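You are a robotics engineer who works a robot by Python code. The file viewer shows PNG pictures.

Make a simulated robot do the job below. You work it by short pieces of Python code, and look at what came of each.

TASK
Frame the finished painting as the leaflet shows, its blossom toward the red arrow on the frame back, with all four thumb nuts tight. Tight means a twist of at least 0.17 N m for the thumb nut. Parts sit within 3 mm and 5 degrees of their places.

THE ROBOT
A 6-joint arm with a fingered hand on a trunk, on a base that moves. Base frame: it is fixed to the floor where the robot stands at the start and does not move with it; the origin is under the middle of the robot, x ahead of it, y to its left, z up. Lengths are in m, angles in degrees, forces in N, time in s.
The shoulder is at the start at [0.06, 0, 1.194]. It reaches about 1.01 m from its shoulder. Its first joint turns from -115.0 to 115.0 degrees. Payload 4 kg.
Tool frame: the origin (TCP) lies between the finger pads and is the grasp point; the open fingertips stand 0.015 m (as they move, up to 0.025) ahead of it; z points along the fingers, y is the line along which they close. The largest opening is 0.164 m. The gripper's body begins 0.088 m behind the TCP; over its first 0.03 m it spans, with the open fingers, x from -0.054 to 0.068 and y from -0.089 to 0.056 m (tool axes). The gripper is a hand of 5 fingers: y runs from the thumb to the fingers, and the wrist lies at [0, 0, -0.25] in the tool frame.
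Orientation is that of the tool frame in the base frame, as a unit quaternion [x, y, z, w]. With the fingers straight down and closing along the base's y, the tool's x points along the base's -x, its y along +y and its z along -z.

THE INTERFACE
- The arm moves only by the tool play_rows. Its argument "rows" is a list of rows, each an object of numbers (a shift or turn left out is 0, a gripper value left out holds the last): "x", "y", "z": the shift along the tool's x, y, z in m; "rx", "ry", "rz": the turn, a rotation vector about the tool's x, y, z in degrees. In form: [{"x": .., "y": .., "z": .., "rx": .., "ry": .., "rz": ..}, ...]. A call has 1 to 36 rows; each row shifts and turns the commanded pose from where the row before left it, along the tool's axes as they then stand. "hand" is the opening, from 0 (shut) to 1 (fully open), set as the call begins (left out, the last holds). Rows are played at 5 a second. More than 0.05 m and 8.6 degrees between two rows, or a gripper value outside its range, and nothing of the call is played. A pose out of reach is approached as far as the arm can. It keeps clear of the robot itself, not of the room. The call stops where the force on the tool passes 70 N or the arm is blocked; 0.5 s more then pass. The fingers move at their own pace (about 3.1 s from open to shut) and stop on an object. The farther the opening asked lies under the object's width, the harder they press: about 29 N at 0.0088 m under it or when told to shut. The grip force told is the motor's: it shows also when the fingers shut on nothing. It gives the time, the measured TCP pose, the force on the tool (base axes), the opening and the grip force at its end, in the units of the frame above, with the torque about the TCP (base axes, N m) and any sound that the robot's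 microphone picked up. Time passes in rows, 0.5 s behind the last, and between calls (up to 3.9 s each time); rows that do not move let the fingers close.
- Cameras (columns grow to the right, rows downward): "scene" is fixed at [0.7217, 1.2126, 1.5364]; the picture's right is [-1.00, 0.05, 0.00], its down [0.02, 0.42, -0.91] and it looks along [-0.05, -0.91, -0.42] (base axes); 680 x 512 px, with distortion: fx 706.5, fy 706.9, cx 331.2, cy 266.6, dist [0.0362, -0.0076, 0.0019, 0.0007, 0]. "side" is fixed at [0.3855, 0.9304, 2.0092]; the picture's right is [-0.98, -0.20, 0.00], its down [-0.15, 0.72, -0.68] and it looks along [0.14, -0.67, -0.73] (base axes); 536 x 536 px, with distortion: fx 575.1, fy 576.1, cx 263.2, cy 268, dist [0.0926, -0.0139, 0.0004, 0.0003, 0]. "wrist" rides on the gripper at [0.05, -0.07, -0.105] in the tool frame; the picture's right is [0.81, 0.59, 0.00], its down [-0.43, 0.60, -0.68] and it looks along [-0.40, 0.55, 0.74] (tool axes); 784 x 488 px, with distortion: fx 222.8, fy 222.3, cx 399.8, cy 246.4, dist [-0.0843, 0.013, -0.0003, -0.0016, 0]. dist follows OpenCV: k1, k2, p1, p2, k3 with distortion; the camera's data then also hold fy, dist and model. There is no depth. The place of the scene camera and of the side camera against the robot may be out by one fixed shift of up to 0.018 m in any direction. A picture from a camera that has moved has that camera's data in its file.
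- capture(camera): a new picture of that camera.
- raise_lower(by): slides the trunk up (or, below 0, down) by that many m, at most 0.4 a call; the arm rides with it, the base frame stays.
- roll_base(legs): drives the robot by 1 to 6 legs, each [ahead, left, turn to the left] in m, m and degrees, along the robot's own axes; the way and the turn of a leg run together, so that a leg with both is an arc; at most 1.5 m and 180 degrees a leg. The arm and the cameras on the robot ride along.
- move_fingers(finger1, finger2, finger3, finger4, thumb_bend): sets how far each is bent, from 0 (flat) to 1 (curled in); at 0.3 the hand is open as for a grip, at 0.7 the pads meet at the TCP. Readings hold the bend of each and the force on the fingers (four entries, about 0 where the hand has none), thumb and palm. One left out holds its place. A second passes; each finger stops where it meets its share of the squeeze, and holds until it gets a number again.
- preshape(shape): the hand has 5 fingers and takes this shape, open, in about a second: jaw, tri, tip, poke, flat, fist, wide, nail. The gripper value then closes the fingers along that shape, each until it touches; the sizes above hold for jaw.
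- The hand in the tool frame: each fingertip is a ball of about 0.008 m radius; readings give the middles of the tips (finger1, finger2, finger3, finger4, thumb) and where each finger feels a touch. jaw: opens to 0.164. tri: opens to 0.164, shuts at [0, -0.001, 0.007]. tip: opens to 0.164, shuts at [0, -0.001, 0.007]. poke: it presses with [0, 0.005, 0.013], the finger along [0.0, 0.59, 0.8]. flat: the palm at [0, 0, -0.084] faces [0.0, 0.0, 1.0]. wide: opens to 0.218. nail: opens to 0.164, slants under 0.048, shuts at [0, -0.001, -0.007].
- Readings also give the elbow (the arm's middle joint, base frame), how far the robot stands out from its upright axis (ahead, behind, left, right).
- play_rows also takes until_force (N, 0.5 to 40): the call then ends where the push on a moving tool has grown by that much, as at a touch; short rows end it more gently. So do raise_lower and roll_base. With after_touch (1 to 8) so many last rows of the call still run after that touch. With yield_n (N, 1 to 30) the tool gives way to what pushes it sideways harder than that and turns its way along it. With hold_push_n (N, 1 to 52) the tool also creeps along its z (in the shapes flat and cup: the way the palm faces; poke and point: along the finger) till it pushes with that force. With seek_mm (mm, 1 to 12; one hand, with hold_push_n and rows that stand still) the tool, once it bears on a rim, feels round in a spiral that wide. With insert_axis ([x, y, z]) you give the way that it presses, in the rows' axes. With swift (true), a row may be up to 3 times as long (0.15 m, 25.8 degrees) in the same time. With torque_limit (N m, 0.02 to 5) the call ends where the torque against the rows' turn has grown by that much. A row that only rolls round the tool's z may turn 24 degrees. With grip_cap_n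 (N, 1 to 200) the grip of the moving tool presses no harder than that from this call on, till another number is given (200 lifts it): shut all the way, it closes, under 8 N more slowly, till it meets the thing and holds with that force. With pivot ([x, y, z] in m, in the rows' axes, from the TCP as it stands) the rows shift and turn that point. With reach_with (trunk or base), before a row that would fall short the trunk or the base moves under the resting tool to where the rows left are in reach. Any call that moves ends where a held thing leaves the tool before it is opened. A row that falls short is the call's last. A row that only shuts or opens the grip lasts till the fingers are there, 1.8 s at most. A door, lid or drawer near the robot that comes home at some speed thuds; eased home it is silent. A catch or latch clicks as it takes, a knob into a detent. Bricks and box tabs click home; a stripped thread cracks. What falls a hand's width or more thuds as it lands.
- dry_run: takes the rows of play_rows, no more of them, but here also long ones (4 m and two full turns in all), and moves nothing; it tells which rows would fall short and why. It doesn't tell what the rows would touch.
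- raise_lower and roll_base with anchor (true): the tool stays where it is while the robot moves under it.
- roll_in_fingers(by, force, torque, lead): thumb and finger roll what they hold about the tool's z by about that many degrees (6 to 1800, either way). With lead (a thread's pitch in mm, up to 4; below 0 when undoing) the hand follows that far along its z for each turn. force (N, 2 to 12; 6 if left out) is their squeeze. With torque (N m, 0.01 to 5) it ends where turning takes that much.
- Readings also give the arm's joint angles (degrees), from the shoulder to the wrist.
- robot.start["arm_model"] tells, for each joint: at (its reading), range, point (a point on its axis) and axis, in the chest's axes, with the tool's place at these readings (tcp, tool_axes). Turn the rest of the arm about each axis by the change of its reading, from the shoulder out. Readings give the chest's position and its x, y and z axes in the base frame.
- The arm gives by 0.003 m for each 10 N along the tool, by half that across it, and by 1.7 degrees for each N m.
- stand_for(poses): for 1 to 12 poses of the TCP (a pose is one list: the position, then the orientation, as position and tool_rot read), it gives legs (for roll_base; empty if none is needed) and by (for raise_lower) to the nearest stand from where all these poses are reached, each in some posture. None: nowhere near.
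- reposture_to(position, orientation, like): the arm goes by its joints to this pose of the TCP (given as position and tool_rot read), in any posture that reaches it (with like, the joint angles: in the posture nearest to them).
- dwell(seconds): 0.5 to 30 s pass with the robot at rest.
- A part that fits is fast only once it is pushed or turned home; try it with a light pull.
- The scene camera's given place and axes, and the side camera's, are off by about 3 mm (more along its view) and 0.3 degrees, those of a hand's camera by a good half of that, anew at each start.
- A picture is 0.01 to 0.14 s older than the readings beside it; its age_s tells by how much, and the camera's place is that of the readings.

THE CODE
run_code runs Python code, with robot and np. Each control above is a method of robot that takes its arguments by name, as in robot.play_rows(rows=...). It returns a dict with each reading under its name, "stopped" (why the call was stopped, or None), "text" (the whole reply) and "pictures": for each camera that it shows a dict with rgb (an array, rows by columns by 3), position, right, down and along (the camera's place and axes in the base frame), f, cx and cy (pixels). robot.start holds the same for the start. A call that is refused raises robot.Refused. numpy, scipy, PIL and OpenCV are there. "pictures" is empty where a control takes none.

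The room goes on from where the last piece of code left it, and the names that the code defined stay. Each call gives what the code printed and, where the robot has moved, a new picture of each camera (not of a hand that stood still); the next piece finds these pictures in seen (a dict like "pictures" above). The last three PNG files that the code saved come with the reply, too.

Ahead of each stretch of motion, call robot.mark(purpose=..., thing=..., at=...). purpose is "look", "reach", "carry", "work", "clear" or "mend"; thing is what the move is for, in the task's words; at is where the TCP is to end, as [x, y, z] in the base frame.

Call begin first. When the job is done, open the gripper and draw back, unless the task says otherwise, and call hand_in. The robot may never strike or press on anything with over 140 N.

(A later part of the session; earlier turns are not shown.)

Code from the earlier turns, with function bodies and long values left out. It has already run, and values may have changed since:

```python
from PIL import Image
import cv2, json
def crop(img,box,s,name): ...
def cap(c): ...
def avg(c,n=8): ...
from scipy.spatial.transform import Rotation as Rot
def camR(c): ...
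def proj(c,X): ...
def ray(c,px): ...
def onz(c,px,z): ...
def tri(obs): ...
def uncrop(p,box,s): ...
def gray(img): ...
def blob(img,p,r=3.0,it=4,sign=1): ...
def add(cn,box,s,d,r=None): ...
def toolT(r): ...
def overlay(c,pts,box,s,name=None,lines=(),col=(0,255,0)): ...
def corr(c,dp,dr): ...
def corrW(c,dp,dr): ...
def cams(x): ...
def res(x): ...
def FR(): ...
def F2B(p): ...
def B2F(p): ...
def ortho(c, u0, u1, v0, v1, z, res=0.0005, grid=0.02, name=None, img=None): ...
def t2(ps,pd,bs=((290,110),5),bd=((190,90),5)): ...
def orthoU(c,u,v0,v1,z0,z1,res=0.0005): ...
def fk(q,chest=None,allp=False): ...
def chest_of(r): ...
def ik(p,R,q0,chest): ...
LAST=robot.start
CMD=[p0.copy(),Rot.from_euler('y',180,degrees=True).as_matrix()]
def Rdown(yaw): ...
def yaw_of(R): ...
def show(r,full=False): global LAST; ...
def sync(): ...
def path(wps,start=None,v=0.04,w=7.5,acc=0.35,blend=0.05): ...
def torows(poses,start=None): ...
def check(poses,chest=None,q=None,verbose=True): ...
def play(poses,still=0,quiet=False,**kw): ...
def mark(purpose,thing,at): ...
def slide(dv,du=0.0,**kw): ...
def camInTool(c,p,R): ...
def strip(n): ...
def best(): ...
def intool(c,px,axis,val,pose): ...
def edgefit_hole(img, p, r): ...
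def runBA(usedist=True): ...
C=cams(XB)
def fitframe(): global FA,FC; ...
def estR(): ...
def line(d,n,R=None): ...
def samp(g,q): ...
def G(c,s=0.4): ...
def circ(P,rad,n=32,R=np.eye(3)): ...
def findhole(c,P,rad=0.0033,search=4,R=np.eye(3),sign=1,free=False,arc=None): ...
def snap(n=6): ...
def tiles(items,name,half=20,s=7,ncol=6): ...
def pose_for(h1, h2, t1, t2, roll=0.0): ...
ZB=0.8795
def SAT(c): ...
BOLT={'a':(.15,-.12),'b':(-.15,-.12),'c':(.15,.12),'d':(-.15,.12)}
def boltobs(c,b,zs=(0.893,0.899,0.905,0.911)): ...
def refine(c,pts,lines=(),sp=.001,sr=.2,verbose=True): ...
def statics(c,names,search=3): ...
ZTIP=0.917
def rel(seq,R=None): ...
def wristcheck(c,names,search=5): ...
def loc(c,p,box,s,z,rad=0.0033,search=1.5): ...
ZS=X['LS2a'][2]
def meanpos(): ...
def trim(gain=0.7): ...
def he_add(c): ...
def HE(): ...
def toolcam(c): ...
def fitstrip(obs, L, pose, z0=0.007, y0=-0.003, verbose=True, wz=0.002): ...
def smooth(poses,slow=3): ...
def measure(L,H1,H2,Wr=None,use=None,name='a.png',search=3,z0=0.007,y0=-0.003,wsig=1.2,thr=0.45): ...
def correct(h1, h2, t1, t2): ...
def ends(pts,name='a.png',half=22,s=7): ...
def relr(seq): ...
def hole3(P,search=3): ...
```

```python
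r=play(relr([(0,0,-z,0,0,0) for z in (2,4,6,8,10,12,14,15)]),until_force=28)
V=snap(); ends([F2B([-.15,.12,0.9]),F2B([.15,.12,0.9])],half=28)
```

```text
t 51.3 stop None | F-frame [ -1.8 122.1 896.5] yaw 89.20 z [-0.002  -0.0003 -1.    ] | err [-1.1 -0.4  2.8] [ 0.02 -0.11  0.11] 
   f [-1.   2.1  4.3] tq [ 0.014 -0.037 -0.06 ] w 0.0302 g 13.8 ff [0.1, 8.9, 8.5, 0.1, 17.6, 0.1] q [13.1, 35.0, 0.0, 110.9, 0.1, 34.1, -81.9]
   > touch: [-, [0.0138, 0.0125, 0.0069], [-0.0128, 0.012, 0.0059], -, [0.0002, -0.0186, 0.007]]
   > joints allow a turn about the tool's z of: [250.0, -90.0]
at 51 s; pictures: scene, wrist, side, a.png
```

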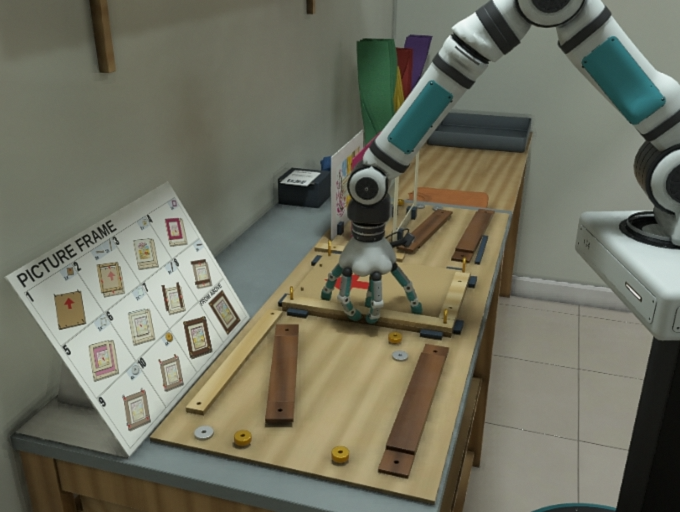

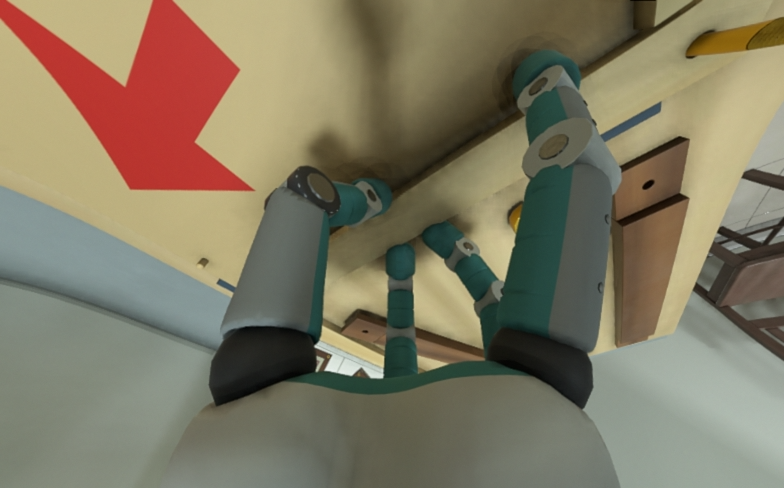

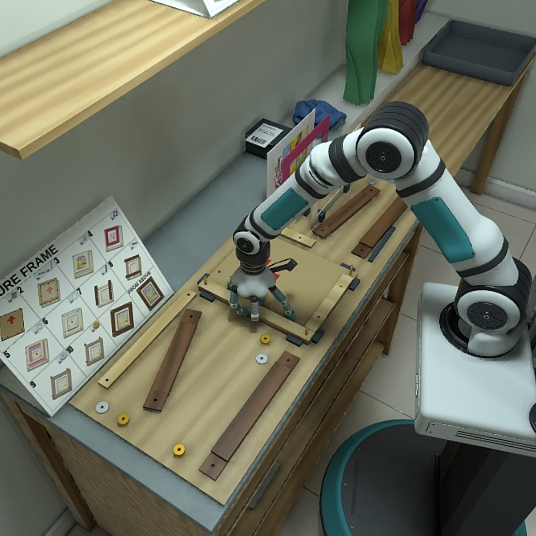

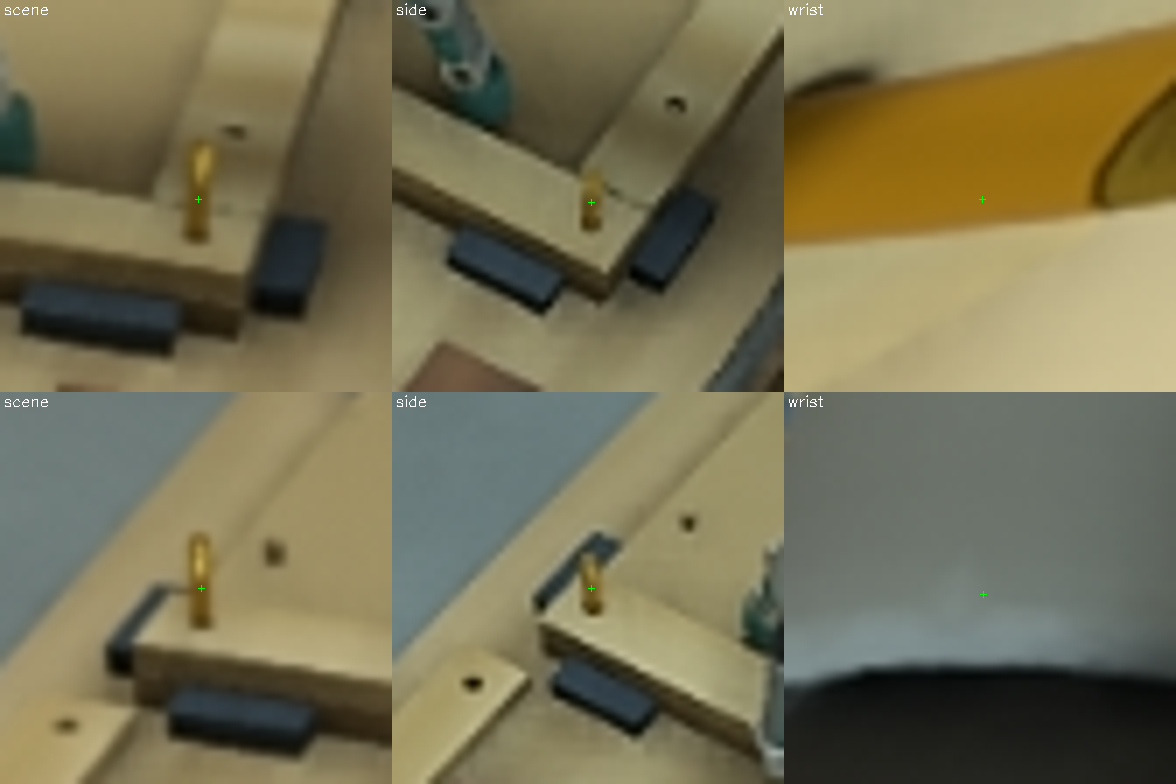

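```python
def release_up(thing,opening,z=0.965,n=2):
    mark('clear',thing,[CMD[0][0],CMD[0][1],z])
    play([],still=n,hand=opening/0.164)
def travel(g,R,zhover,ztravel=0.975,v=0.03,via=None,lift=True,w=7):
    up=CMD[0].copy(); up[2]=ztravel; top=g.copy(); top[2]=ztravel; hov=g.copy(); hov[2]=zhover
    ps=path([(up,CMD[1])]+(via or [])+[(top,R)],v=v,w=w,acc=0.28,blend=0.025) if lift else path((via or [])+[(top,R)],v=v,w=w,acc=0.28,blend=0.04)
    ps+=path([(hov,R)],start=ps[-1],v=0.018,acc=0.3)
    Q,E=check(ps); assert E.max()<0.05
    return ps
CMD[0]=CMD[0]+np.array([0,0,0.0015])*0
release_up('long spacer strip',0.044)
trim(1.0)
c,ang=strip('LS1'); Rg=Rdown(ang-90); g=F2B([c[0],c[1],0])+Rg[:,1]*0.003
mark('reach','long spacer strip',g+[0,0,0.885])
play(travel(g,Rg,0.902,0.97),still=1); trim()
V=snap(); he_add(V['wrist'])
def striptool(name,L,wid,ztop,sx_h=1):
    Tc=toolcam(V['wrist']); zt=meanpos()[2]-ztop
    q,s_,_=findhole(Tc,np.array([L/2,-0.002,zt]),search=10); h=onz(Tc,q,zt); print('hole in tool',np.round(h*1000,1),'%.2f'%s_)
    w=wid/2; e=L/2+w
    overlay(Tc,[h],(280,0,784,320),3,'a.png',lines=[[[x,y,zt] for x,y in [(-e,-0.003-w),(e,-0.003-w),(e,-0.003+w),(-e,-0.003+w)]]]); return h
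striptool('LS1',0.3,0.03,ZS);
```

```text
t 53.4 stop None | F-frame [ -1.8 121.5 896.9] yaw 89.34 z [-0.0059 -0.001  -1.    ] | err [-1.1 -1.   3.2] [-0.02  0.11  0.25] 
   f [ 0.3 -0.4  2.8] tq [-0.091 -0.013  0.01 ] w 0.0468 g 0.1 ff [0.1, 0.0, 0.0, 0.0, 2.3, 0.0] q [13.1, 35.0, 0.0, 110.8, -0.1, 34.3, -81.7]
   > mean force: [0.0, 0.24, 1.3]
   > touch: [-, -, -, -, [-0.0004, -0.0346, 0.0156]]
   > joints allow a turn about the tool's z of: [250.0, -90.0]
ik: maxerr 0.000 min [ -1.  28.   0.  52.   0.  35. -82.] max [ 13.  66.   0. 111.   0.  68.  21.] step [1. 3. 0. 6. 0. 3. 8.] n 25
t 58.7 stop None | F-frame [175.2 316.7 898. ] yaw 0.15 z [-0.0082  0.0057 -0.9999] | err [-0.4  0.9 -4. ] [0.33 0.47 0.19] 
   f [-0.4  0.1 -1.1] tq [ 0.    0.   -0.01] w 0.0434 g 0.1 ff [0.0, 0.1, 0.0, 0.1, 0.0, 0.0] q [-0.5, 65.8, 0.0, 51.7, 0.5, 62.6, 20.6]
   > joints allow a turn about the tool's z of: [150.0, -190.0]
hole in tool [148.2  -1.8  20.9] 0.60
at 59 s; pictures: scene, wrist, side, a.png
```

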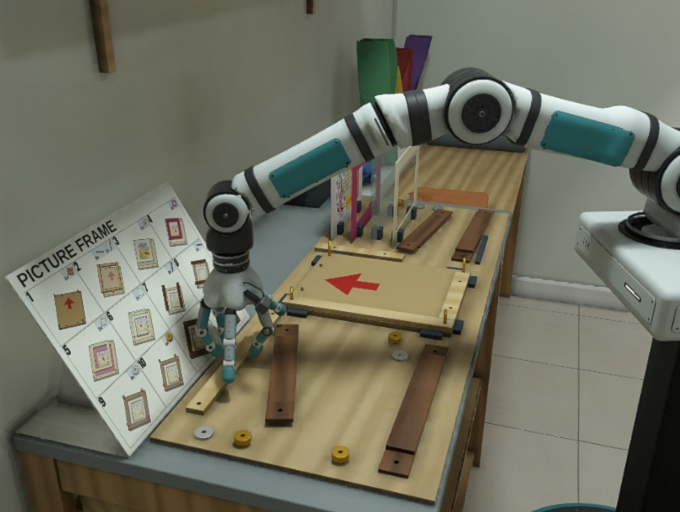

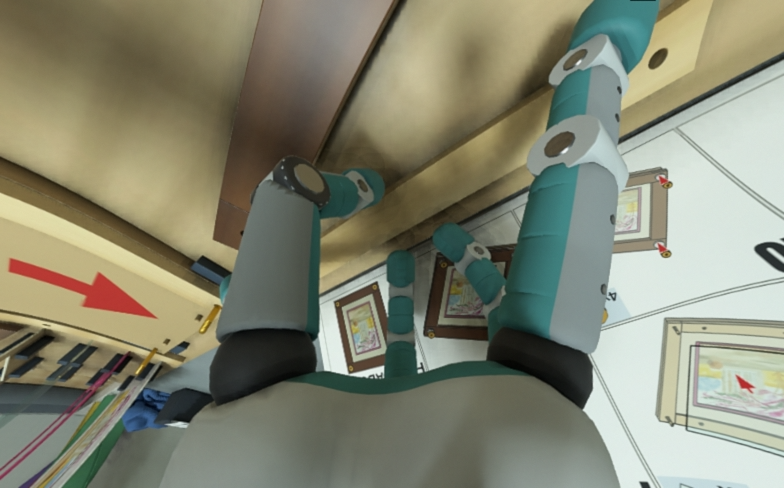

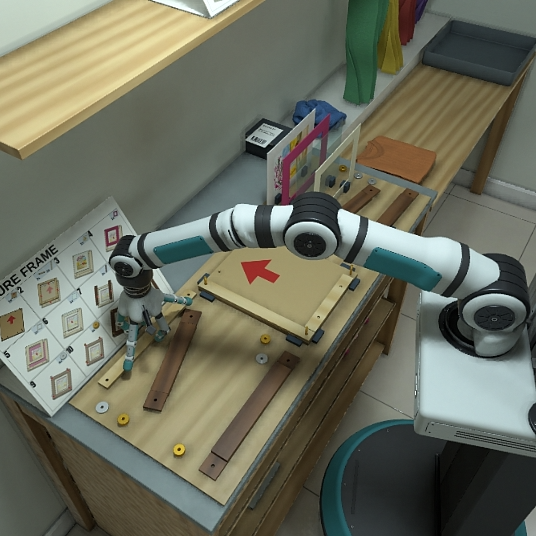

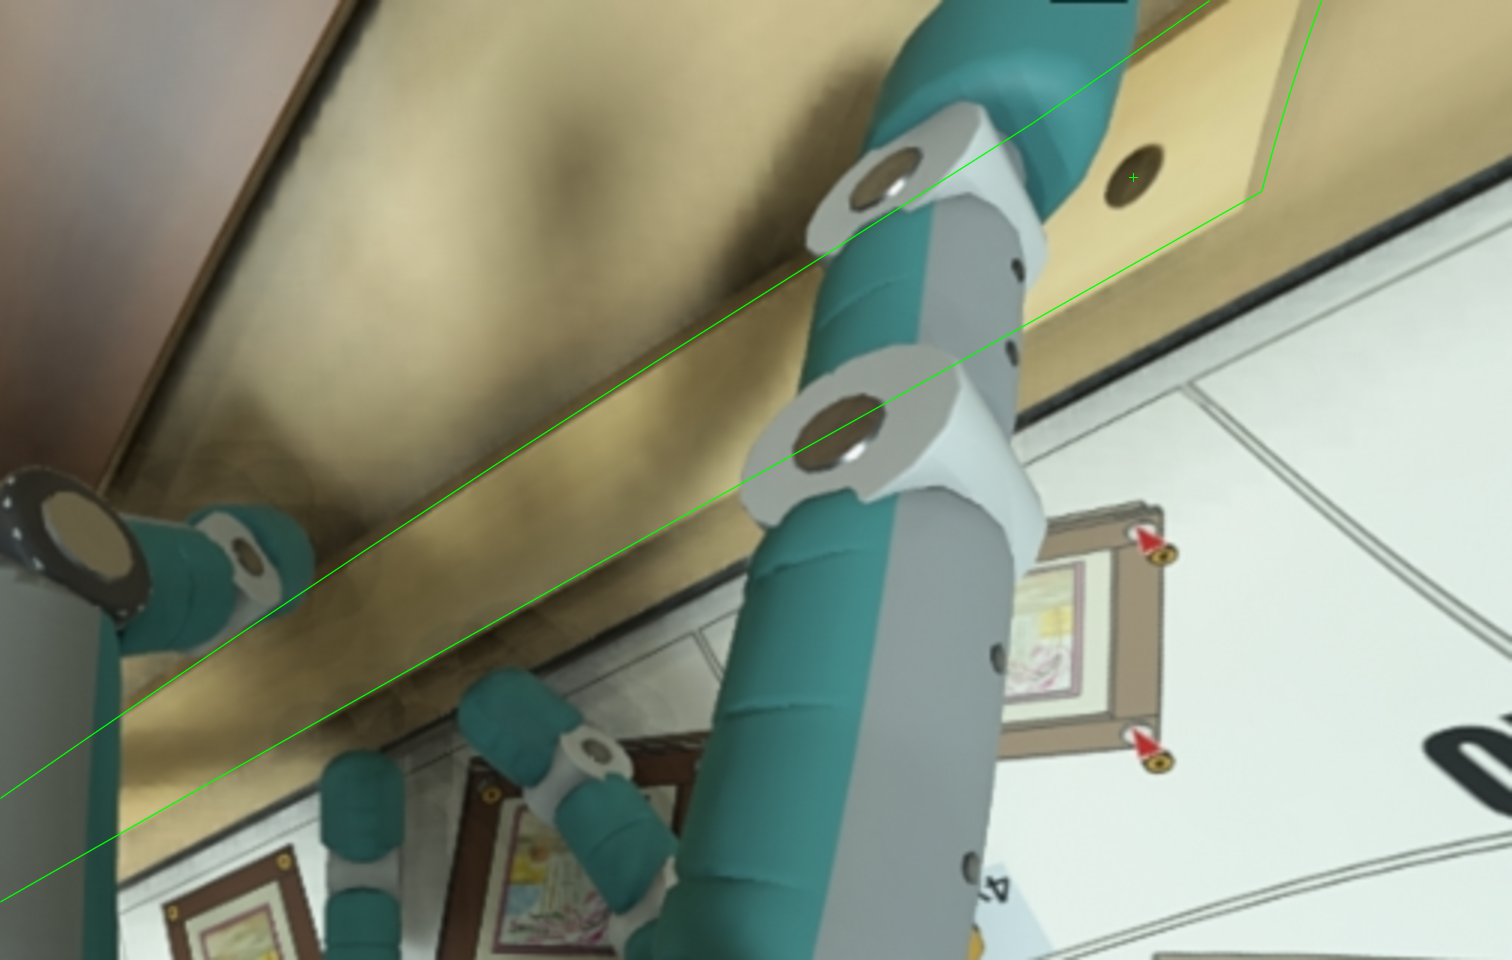

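```python
def trimR(gain=0.8):
    e=Rot.from_matrix(estR()@CMD[1].T).as_rotvec(); CMD[1]=Rot.from_rotvec(e*gain).as_matrix()@CMD[1]
def touch(d,R,dz=0.020,force=2.5,zfast=0.8905):
    p=CMD[0]+FR()@np.array([d[0],d[1],0])/1000; z=p[2]; zs=[]
    while z>zfast+0.001: z=max(zfast,z-0.004); zs.append(z)
    zs+=list(np.arange(z-0.002,0.879,-0.002))
    r=play([(np.array([p[0],p[1],zz]),R) for zz in zs],until_force=force)
    CMD[0]=np.array([p[0],p[1],meanpos()[2]]); CMD[1]=R.copy(); return r
def griplift(w,cap,thing,at,zs=(0.003,0.010,0.022,0.038,0.054,0.064),press=0.0006):
    p=CMD[0]-[0,0,press]
    ps=[(p,CMD[1])]*4+[(p+[0,0,z],CMD[1]) for z in zs]
    r=play(ps,hand=(w-0.009)/0.164,grip_cap_n=cap); print(r['fingertips']); mark('carry',thing,at); return r
trimR()
touch((0.5,-1),Rg)
griplift(0.03,14,'long spacer strip',F2B([0,-0.12,0.896]))
V=snap(); he_add(V['wrist'])
h1,h2=measure(0.3,np.array([0.15,-0.003,0.007]),np.array([-0.15,-0.003,0.007]),search=4)
```

```text
t 60.6 stop stopped in row 7: the force on the tool changed by as much as was asked; the commanded pose now lies on the row's line, as far along as the tool got | F-frame [176.8 315.6 884.9] yaw -0.33 z [ 0.0049 -0.0034 -1.    ] | err [0.6 0.3 5.8] [-0.2  -0.28 -0.29] 
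   f [-0.7  0.2  1.2] tq [0.009 0.004 0.03 ] w 0.0434 g 0.0 ff [0.0, 0.1, 0.0, 0.1, 0.9, 0.0] q [-0.6, 66.8, 0.0, 51.9, -0.2, 61.1, 21.5]
   > touch: [-, -, -, -, [-0.0002, -0.0318, 0.0157]]
   > joints allow a turn about the tool's z of: [150.0, -190.0]
   > stopped in row 7: the force on the tool changed by as much as was asked; the commanded pose now lies on the row's line, as far along as the tool got
t 63.0 stop None | F-frame [174.9 316.9 949. ] yaw -0.33 z [ 0.0049 -0.0034 -1.    ] | err [-1.3  1.6  1.1] [-0.2  -0.28 -0.29] 
   f [ 0.4  0.9 -0.2] tq [ 0.028  0.011 -0.03 ] w 0.0294 g 13.8 ff [0.0, 8.2, 7.4, 0.0, 15.5, 0.0] q [-0.7, 60.9, 0.0, 53.3, -0.2, 65.5, 21.6]
   > touch: [-, [0.0121, 0.0139, 0.0056], [-0.0123, 0.0129, 0.0058], -, [-0.0001, -0.018, 0.0054]]
   > joints allow a turn about the tool's z of: [150.0, -190.0]
[[0.0974, -0.0309, 0.0021], [0.0117, 0.0184, 0.0061], [-0.0115, 0.018, 0.0057], [-0.0911, -0.0295, 0.0053], [-0.0003, -0.0221, 0.0063]]
holes F [171.7 466.3 942.2] [174.6 166.3 938.8] tool [149.4  -4.1   6.3] [-150.5    0.4   10.7] res [ 0.1 -0.  -1.1 -0.5 -0.6 -1.6  0.1 -0.1]
at 63 s; pictures: scene, wrist, side, a.png
```

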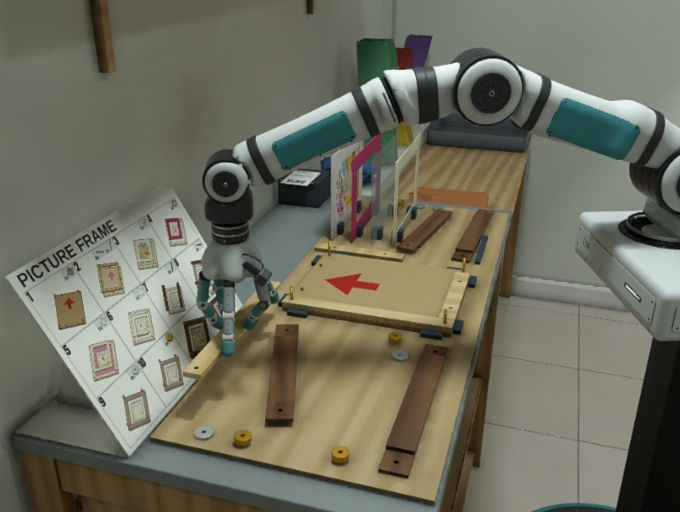

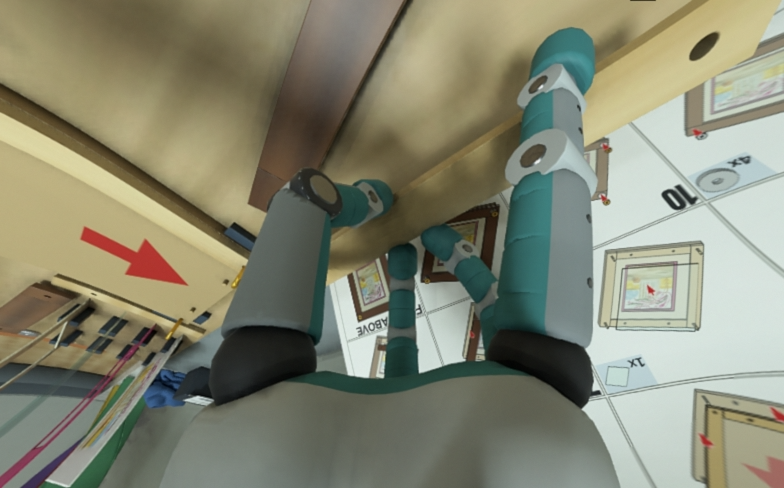

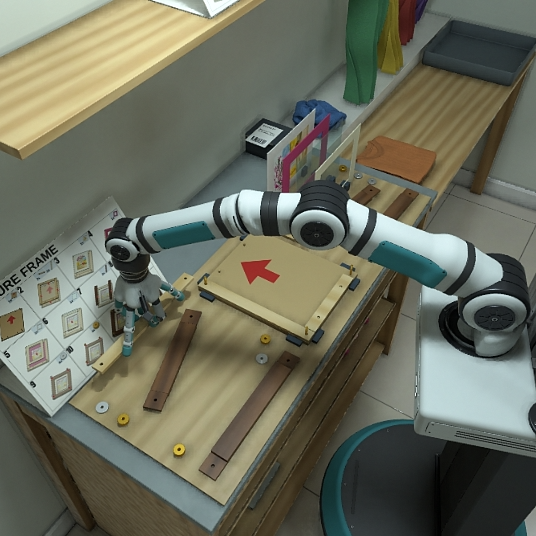

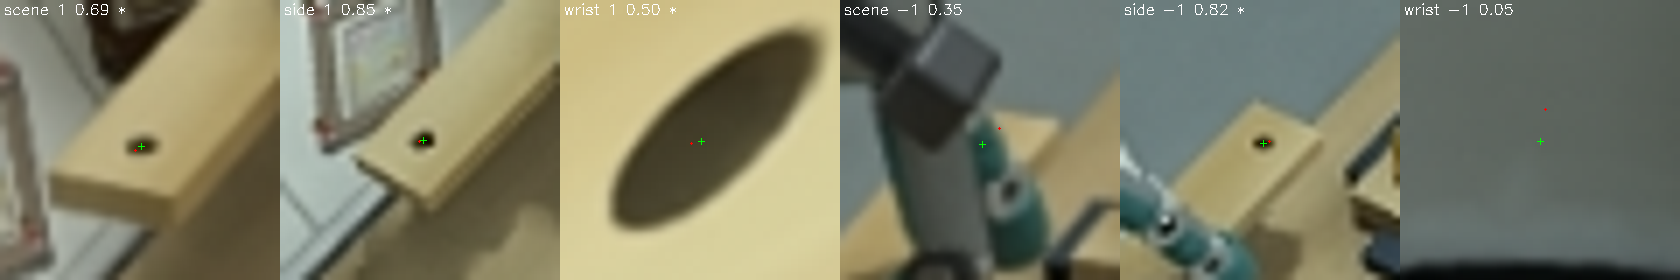

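```python
def RED(c):
    a=c['rgb'].astype(np.float32); return np.clip(((a[...,0]-a[...,1])/(a[...,0]+a[...,1]+10)-0.08)/0.4,0,1)
def arrowc(c):
    r=RED(c); poly=proj(c,F2B([[0.135,0,ZB],[0.045,0.07,ZB],[-0.005,0.03,ZB],[-0.005,-0.03,ZB],[0.045,-0.07,ZB]])); m=np.zeros(r.shape,np.uint8); cv2.fillPoly(m,[np.round(poly).astype(np.int32)],1)
    r=r*m; ys,xs=np.mgrid[:r.shape[0],:r.shape[1]]; q=np.array([(r*xs).sum(),(r*ys).sum()])/r.sum(); return np.round(B2F(onz(c,q,ZB))*1000,2),round(float(r.sum()))
def patchshift(c0,c1,P,half=(5,12)):
    q=proj(c0,P); s0,s1=SAT(c0),SAT(c1); ys,xs=np.mgrid[-half[1]:half[1]+.1:.5,-half[0]:half[0]+.1:.5]; g=np.stack([xs.ravel(),ys.ravel()],1)+q
    a=samp(cv2.GaussianBlur(s0,(0,0),.7),g); s1=cv2.GaussianBlur(s1,(0,0),.7)
    from scipy.optimize import minimize
    z=minimize(lambda d:-np.corrcoef(a,samp(s1,g+d))[0,1],[0,0],method='Nelder-Mead',options=dict(initial_simplex=[[0,0],[.4,0],[0,.4]],xatol=.02))
    return np.round((B2F(onz(c1,q+z.x,P[2]))-B2F(P))*1000,2)[:2],round(-z.fun,2)
for cn in ['scene','side']:
    print(cn,arrowc(C[cn]),arrowc(V[cn]))
    for b in 'abcd': print('  ',b,patchshift(C[cn],V[cn],F2B([*BOLT[b],0.907]),(5,7)))
pT,RT=toolT(LAST); H1,H2=RT.T@(h1-pT),RT.T@(h2-pT)
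ZH=0.931
pt,Rt=pose_for(H1,H2,F2B([0.15,-0.12,ZH]),F2B([-0.15,-0.12,ZH])); print(B2F(pt),yaw_of(Rt))
trim()
up=pt.copy(); up[2]=0.975
poses=path([(F2B([0.09,0.22,0.975]),Rdown(-14)),(F2B([0.02,0.0,0.978]),Rdown(-68)),(up,Rt)],v=0.03,w=7,acc=0.25,blend=0.07)
poses+=path([(pt,Rt)],start=poses[-1],v=0.012,acc=0.4); check(poses)
play(poses,still=1)
V=snap(); he_add(V['wrist'])
h1,h2=measure(0.3,H1,H2,search=3)
```

```text
scene (array([ 63.48,   0.73, 879.5 ]), 511) (array([ 63.48,   0.95, 879.5 ]), 511)
   a (array([-0.1 ,  0.41]), np.float64(1.0))
   b (array([-0.05,  0.25]), np.float64(1.0))
   c (array([-0.02,  1.09]), np.float64(0.99))
   d (array([-0.02, -0.28]), np.float64(0.96))
side (array([ 63.35,  -0.08, 879.5 ]), 513) (array([ 63.32,   0.18, 879.5 ]), 513)
numpy/lib/_function_base_impl.py:3065: RuntimeWarning: invalid value encountered in divide
  c /= stddev[:, None]
numpy/lib/_function_base_impl.py:3066: RuntimeWarning: invalid value encountered in divide
  c /= stddev[None, :]
   a (array([-0.31, -0.08]), np.float64(-0.02))
   b (array([ 0.26, -0.38]), np.float64(1.0))
   c (array([ 2.55, -2.93]), np.float64(0.99))
   d (array([ 1.94, -3.95]), np.float64(0.98))
[ 0.0007 -0.1218  0.9395] -90.86946694881559
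ik: maxerr 0.000 min [-0. 28.  0. 56. -0. 42. 22.] max [ 41.  59.   0. 107.   0.  65.  71.] step [3. 5. 0. 7. 0. 3. 4.] n 25
t 69.3 stop None | F-frame [   0.8 -121.3  939.4] yaw -91.13 z [-0.0115 -0.004  -0.9999] | err [ 0.1  0.5 -0.1] [-0.23 -0.17 -0.26] 
   f [ 0.6  1.3 -0.1] tq [ 0.004 -0.009  0.   ] w 0.0297 g 14.6 ff [0.0, 9.0, 7.8, 0.1, 16.7, 0.0] q [40.4, 33.3, 0.0, 105.0, -0.7, 42.1, 71.7]
   > touch: [-, [0.0129, 0.0125, 0.0056], [-0.0124, 0.0113, 0.0061], -, [-0.0002, -0.0184, 0.0062]]
   > joints allow a turn about the tool's z of: [100.0, -240.0]
holes F [ 149.1 -119.1  932.5] [-150.9 -117.3  932. ] tool [148.3  -5.2   5.2] [-151.6   -1.1    9.1] res [-0.1 -2.5 -1.1  0.1 -3.5 -0.1  0.3  0.3 -0.7 -0.7]
at 69 s; pictures: scene, wrist, side, a.png
```

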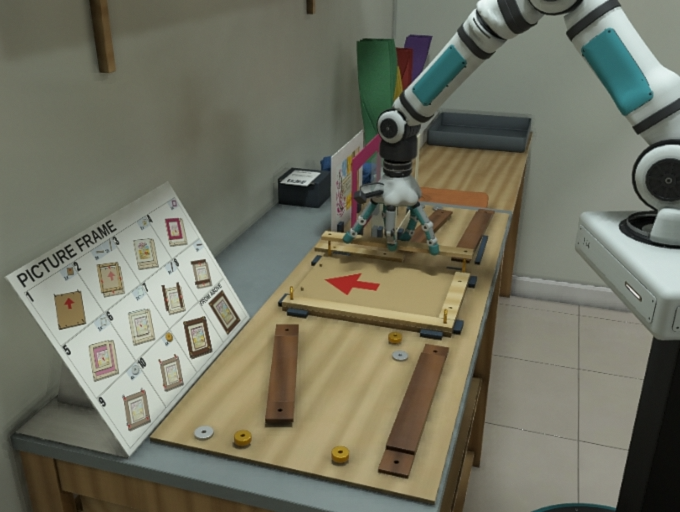

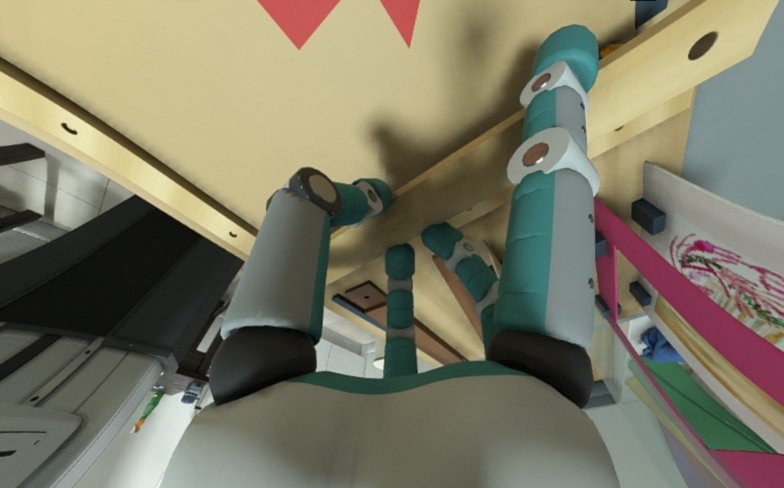

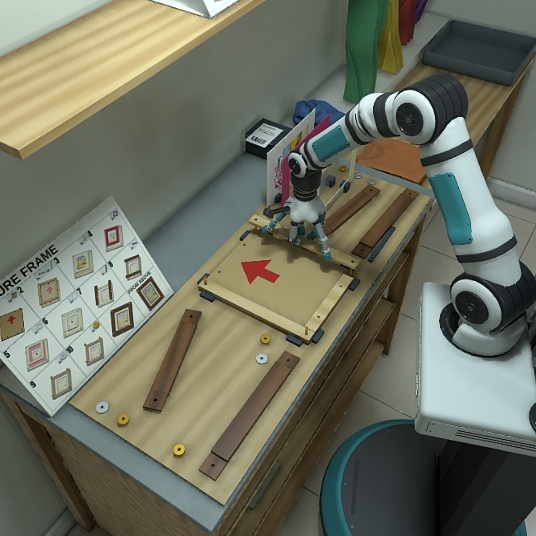

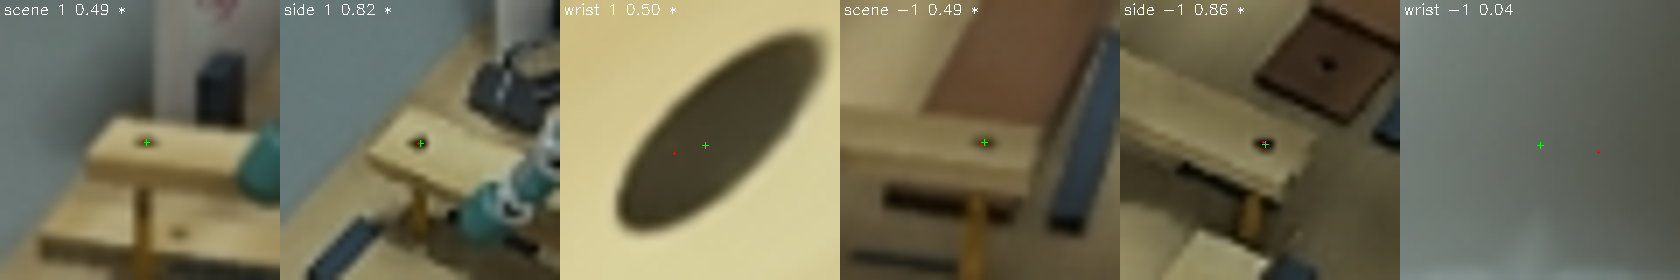

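```python
def corner(c,P,chan=RED,win=9):
    # arrow corner: fit the two edges that meet at P
    pass
ARW=np.array([[121.5,0],[56,54.3],[56,15.7],[6.2,15.7],[6.2,-15.7],[56,-15.7],[56,-54.3],[121.5,0]])/1000
def edgeobs(c,A,B,img,n=8,rng=5,sign=0,tmin=0.1,tmax=0.9,thr=0.05,mask=None):
    out=[]; H,Wd=img.shape[:2]
    for t in np.linspace(tmin,tmax,n):
        P=A+(B-A)*t; dd=(P-c['position'])@camR(c).T
        if dd[2]<=0 or np.hypot(dd[0],dd[1])>2.4*dd[2]: continue
        q=proj(c,P); tg=proj(c,P+(B-A)*1e-3)-q; tg/=np.linalg.norm(tg); nr=np.array([-tg[1],tg[0]])
        if not(rng+2<q[0]<Wd-rng-2 and rng+2<q[1]<H-rng-2): continue
        d=np.arange(-rng,rng+.01,.1)
        if mask is not None and samp(mask,q+d[:,None]*nr).max()>0.3: continue
        v=np.mean([samp(img,q+tg*k+d[:,None]*nr) for k in (-1.5,-.5,.5,1.5)],0); v=v.reshape(len(d),-1)
        v=cv2.GaussianBlur(v,(1,0),0,sigmaY=5) if False else np.stack([np.convolve(np.pad(a,15,'edge'),np.exp(-np.arange(-15,16)**2/50.)/np.exp(-np.arange(-15,16)**2/50.).sum(),'valid') for a in v.T],1)
        gd=np.gradient(v,axis=0)*10; m=np.linalg.norm(gd,axis=1) if sign==0 else sign*gd.sum(1); k=np.argmax(m)
        if m[k]>thr and 2<k<len(d)-3: out.append((P,q+d[k]*nr,nr,m[k]))
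    return out
def arrowobs(c,rng=7):
    a=c['rgb'].astype(np.float32); g=(a[...,1]+a[...,2])/(2*a[...,0]+10); red=RED(c); out=[]
    for i in range(7):
        for o in edgeobs(c,F2B([*ARW[i],ZB]),F2B([*ARW[i+1],ZB]),np.ascontiguousarray(a[...,1]/(cv2.GaussianBlur(a[...,0],(0,0),3)+10)),n=7,rng=rng,thr=0.1,tmin=.08,tmax=.92):
            s=samp(red,np.array([o[1]+o[2]*2.5,o[1]-o[2]*2.5]))
            far=a[int(o[1][1]+o[2][1]*2.5*np.sign(s[1]-s[0])),int(o[1][0]+o[2][0]*2.5*np.sign(s[1]-s[0]))]
            if abs(s[0]-s[1])>0.5 and far[0]>far[2]*1.25: out.append(o)
    return out
def showobs(c,lines,pts,box,s,name):
    im=overlay(c,[l[0] for l in lines]+[p[0] for p in pts],box,s)
    for l in list(lines)+list(pts):
        q=(l[1]-np.array(box[:2])+.5)*s-.5; cv2.circle(im,(int(round(q[0])),int(round(q[1]))),2,(0,0,255),-1)
    Image.fromarray(im).save(name)
# arrow outline as seen by the fixed cameras
for cn in ['scene','side']:
    ao=arrowobs(C[cn],3); print(cn,len(ao),np.round([float((o[1]-proj(C[cn],o[0]))@o[2]) for o in ao],1))
Wc=V['wrist']; ao=arrowobs(Wc); pts,it=statics(Wc,['LR2a','SS2a'],4)
Wr=refine(Wc,pts,ao); showobs(Wr,ao,pts,(0,0,784,330),2.4,'b.png')
h1,h2=measure(0.3,H1,H2,use=[('scene',1),('scene',-1),('side',1),('side',-1)])
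h1,h2=measure(0.3,H1,H2,Wr=Wr,wsig=1.0,thr=0.4)
```

```text
scene 44 [ 0.  -0.1 -0.1 -0.1 -0.1 -0.2 -0.2 -0.2 -0.2 -0.2 -0.2 -0.2  0.   0.1  0.  -0.1  0.  -0.1 -0.1 -0.1 -0.3 -0.3 -0.3 -0.3 -0.3 -0.2  0.3  0.1  0.1  0.   0.
 -0.1 -0.1 -0.3 -0.2 -0.1 -0.1  0.2  0.1  0.  -0.1  0.   0.1  0.2]
side 45 [ 0.   0.1  0.  -0.1  0.   0.  -0.1  0.  -0.1 -0.1 -0.1 -0.1  0.   0.1  0.1  0.1  0.   0.1  0.1  0.1 -0.2 -0.1 -0.1 -0.1 -0.1 -0.1 -0.1  0.4  0.3  0.3  0.3
  0.3  0.3  0.3 -0.1 -0.1 -0.1 -0.1 -0.1  0.3  0.2  0.2  0.3  0.1  0.4]
cam corr [-0.98  0.71 -0.46] [0.23 0.07 0.09] res [ 0.2 -0.1 -0.  -0.  -0.  -0.   0.  -0.   0.  -0.  -0.  -0.1 -0.1  0.1  0.   0.1  0.2  0.4]
holes F [ 149.2 -120.   931.4] [-150.8 -117.4  931.9] tool [148.4  -4.3   6.2] [-151.5   -0.9    9.2] res [ 0.5 -0.5 -0.   0.8  0.1  0.3 -0.7 -0.9]
holes F [ 149.  -118.6  932.2] [-151.  -117.1  932.1] tool [148.2  -5.7   5.5] [-151.7   -1.3    9. ] res [-0.2 -1.1 -1.5  1.5 -0.1  0.6  0.6  0.2 -0.6 -0.5]
at 69 s; pictures: b.png, a.png
```

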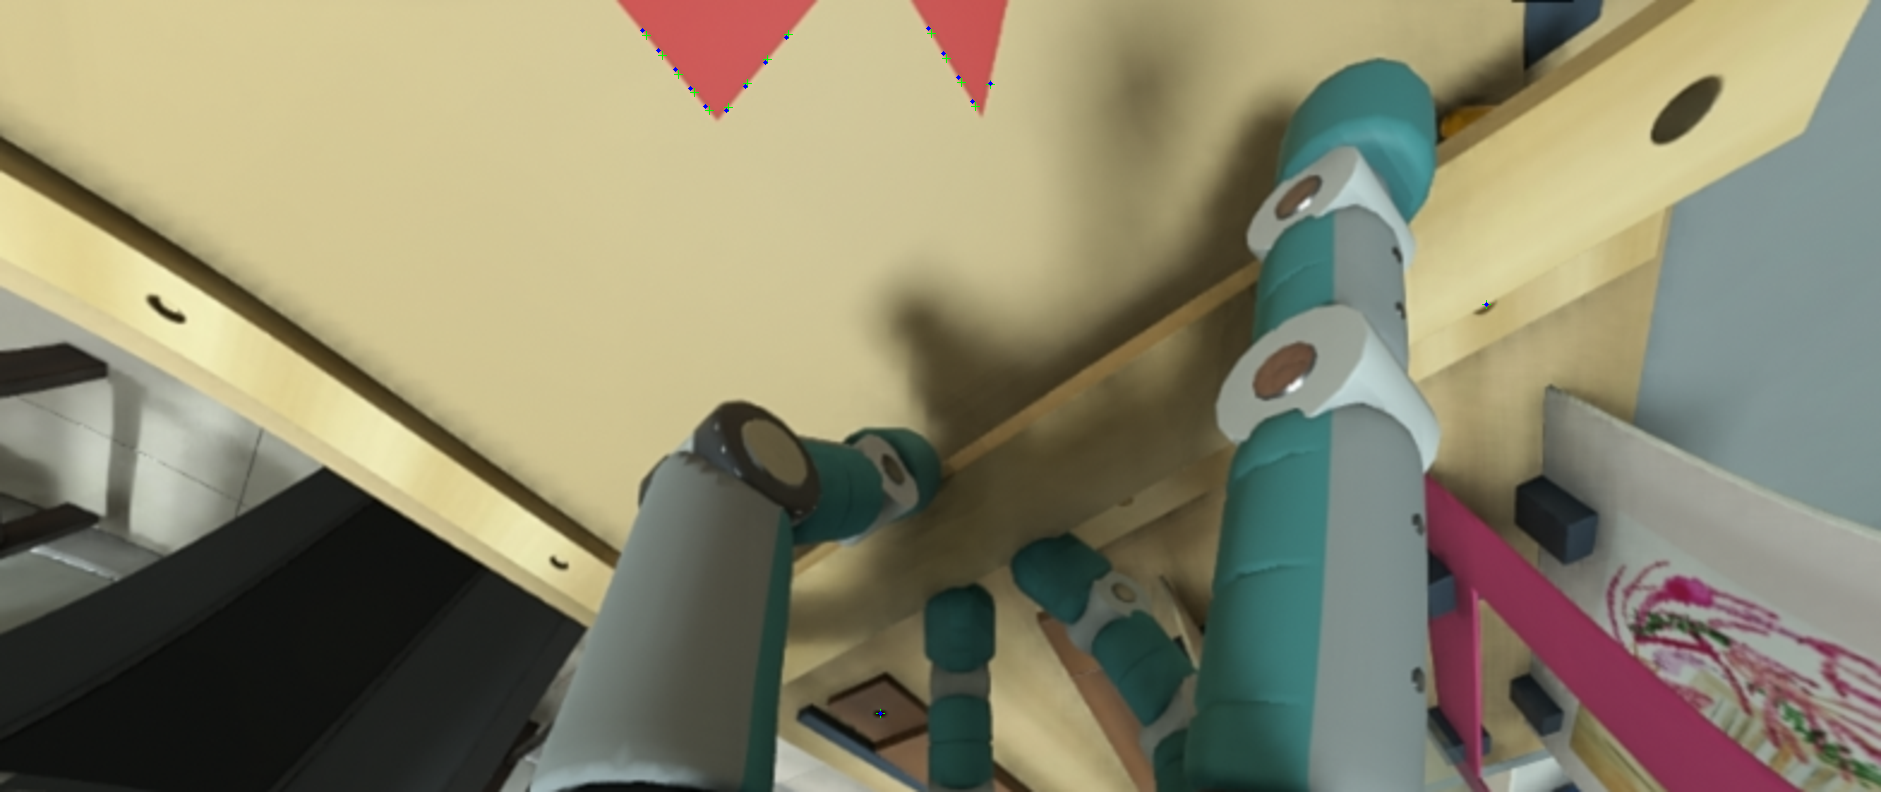

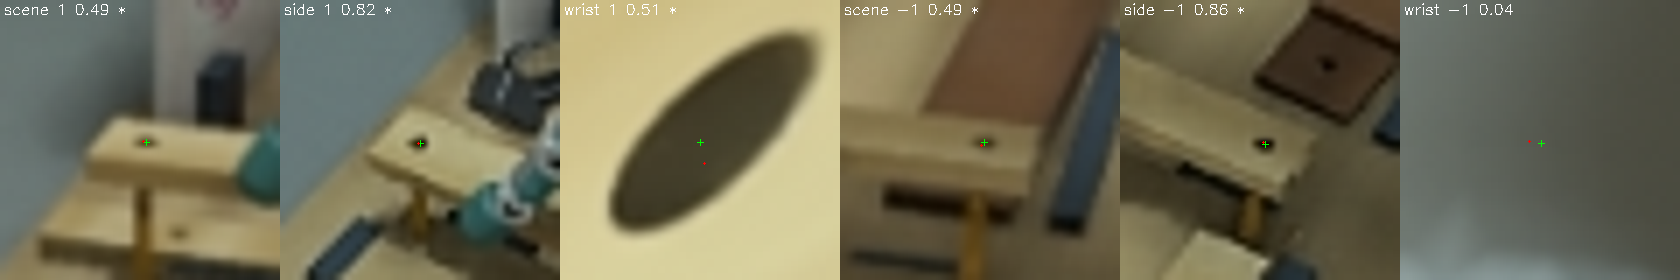

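```python
pT,RT=toolT(LAST); H1,H2=RT.T@(h1-pT),RT.T@(h2-pT)
play(relr([(0.9,-1.9,-2,0,0.2,0.3),(0.9,-1.9,-4,0,0.4,0.3)]),still=1)
V=snap(); he_add(V['wrist'])
Wc=V['wrist']; ao=arrowobs(Wc); pts,it=statics(Wc,['LR2a'],4)
Wr=refine(Wc,pts,ao)
h1,h2=measure(0.3,H1,H2,use=[('scene',1),('scene',-1),('side',1),('side',-1)])
h1,h2=measure(0.3,H1,H2,Wr=Wr,wsig=1.0,thr=0.4)
print(findhole(Wr,h1,search=3,free=True))
```

```text
t 70.0 stop None | F-frame [   1.6 -122.5  936.4] yaw -90.55 z [-0.0168  0.0031 -0.9999] | err [0.  1.2 0.9] [ 0.18 -0.27  0.02] 
   f [ 0.2  0.1 -0.7] tq [ 0.011 -0.028 -0.03 ] w 0.0297 g 13.5 ff [0.0, 9.1, 8.1, 0.0, 17.2, 0.0] q [40.7, 34.0, 0.0, 104.5, -0.2, 42.3, 70.6]
   > touch: [-, [0.0134, 0.013, 0.0062], [-0.0138, 0.0136, 0.0061], -, [-0.0002, -0.0166, 0.0059]]
   > joints allow a turn about the tool's z of: [100.0, -240.0]
cam corr [ 0.26  0.23 -0.42] [ 0.13 -0.18  0.07] res [ 0.2 -0.1 -0.1 -0.  -0.  -0.  -0.  -0.1 -0.1  0.1  0.1  0.1  0.1  0.4]
holes F [ 148.7 -119.5  927.6] [-151.3 -118.1  931.1] tool [147.2  -4.5   6.4] [-152.8   -3.     7.9] res [ 0. -0. -0. -0.]
holes F [ 149.2 -118.9  927.7] [-150.8 -119.2  929.8] tool [147.7  -5.    6.3] [-152.2   -1.8    9.2] res [-1.8  0.1  0.1  0.6  0.7  0.  -0.3 -0.1]
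(array([698.4666,  48.8092]), np.float64(0.6122019290924072), np.float64(0.003534187644063912))
at 70 s; pictures: scene, wrist, side, a.png
```

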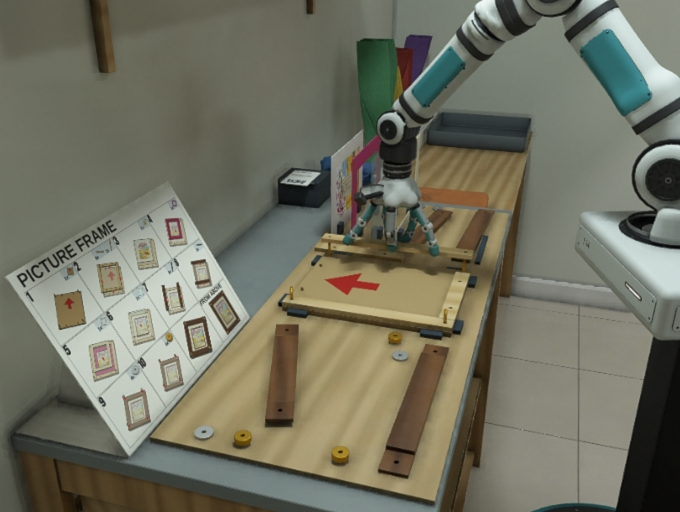

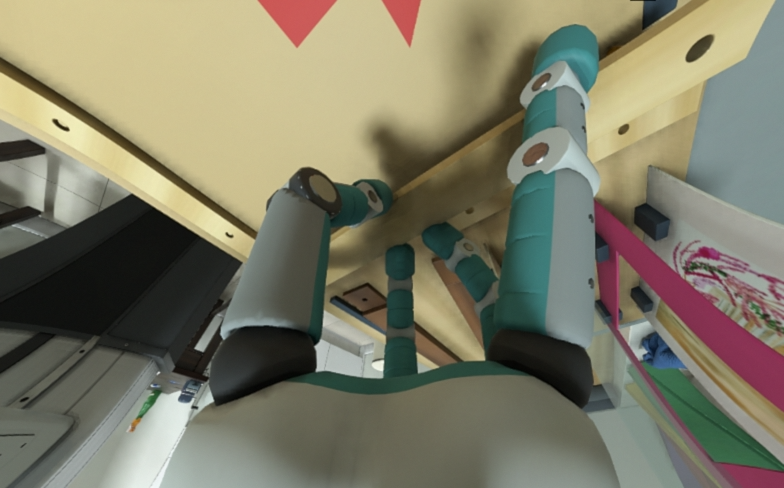

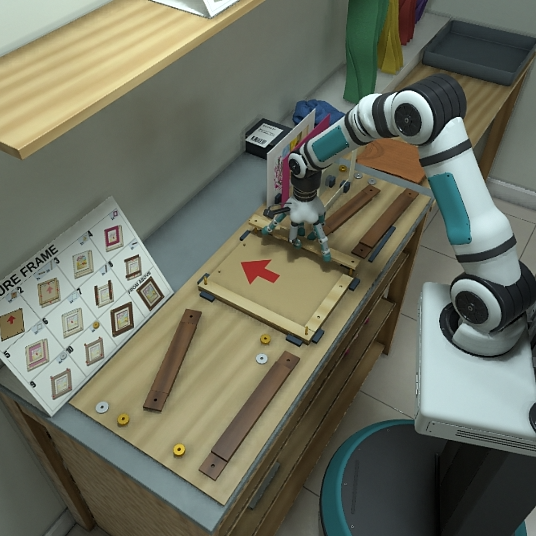

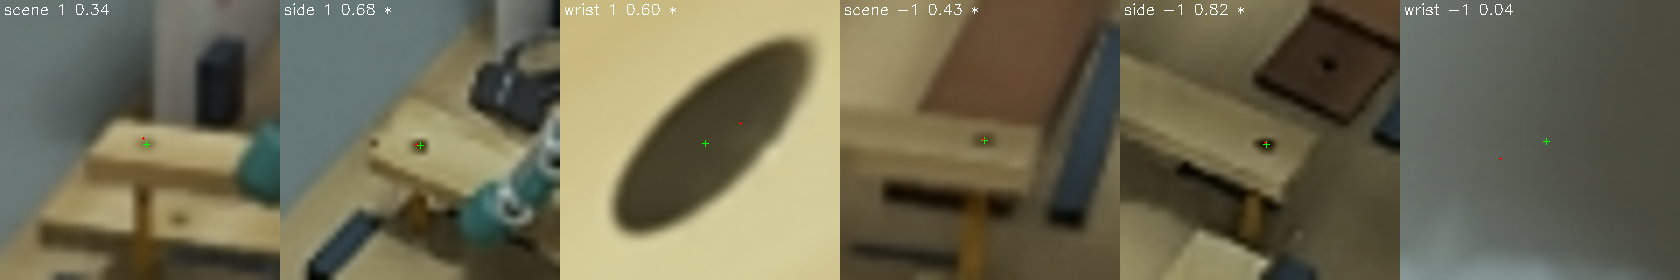

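```python
r=play(rel([(0.9,-1.0,-0.5),(0.9,-1.0,-2),(0.9,-1.0,-4),(0.9,-1.0,-6),(0.9,-1.0,-8),(0.9,-1.0,-10)]),still=0)
V=snap(); ends([F2B([.15,-.12,ZTIP]),F2B([-.15,-.12,ZTIP])],half=28)
hole3(F2B([0.15,-0.12,0.921]));hole3(F2B([-0.15,-0.12,0.922]));
```

```text
t 71.5 stop None | F-frame [   1.6 -123.4  927. ] yaw -90.55 z [-0.0168  0.0031 -0.9999] | err [-0.9  1.4  1.5] [ 0.18 -0.27  0.02] 
   f [-0.9  0.1 -1.2] tq [-0.016  0.015 -0.03 ] w 0.0293 g 13.5 ff [0.0, 9.0, 8.0, 0.0, 17.1, 0.1] q [40.7, 35.3, 0.0, 104.3, -0.2, 41.2, 70.5]
   > touch: [-, [0.0132, 0.0136, 0.0069], [-0.0136, 0.0134, 0.0064], -, [0.0002, -0.0169, 0.0058]]
   > joints allow a turn about the tool's z of: [100.0, -240.0]
scene 0.40 side 0.72 [ 143.7 -107.9  931.5] [array([1.07, 0.62]), array([-0.78, -0.6 ])]
scene 0.46 side 0.81 [-149.7 -120.7  918.9] [array([0.01, 0.  ]), array([-0.01, -0.  ])]
at 72 s; pictures: scene, wrist, side, a.png
```

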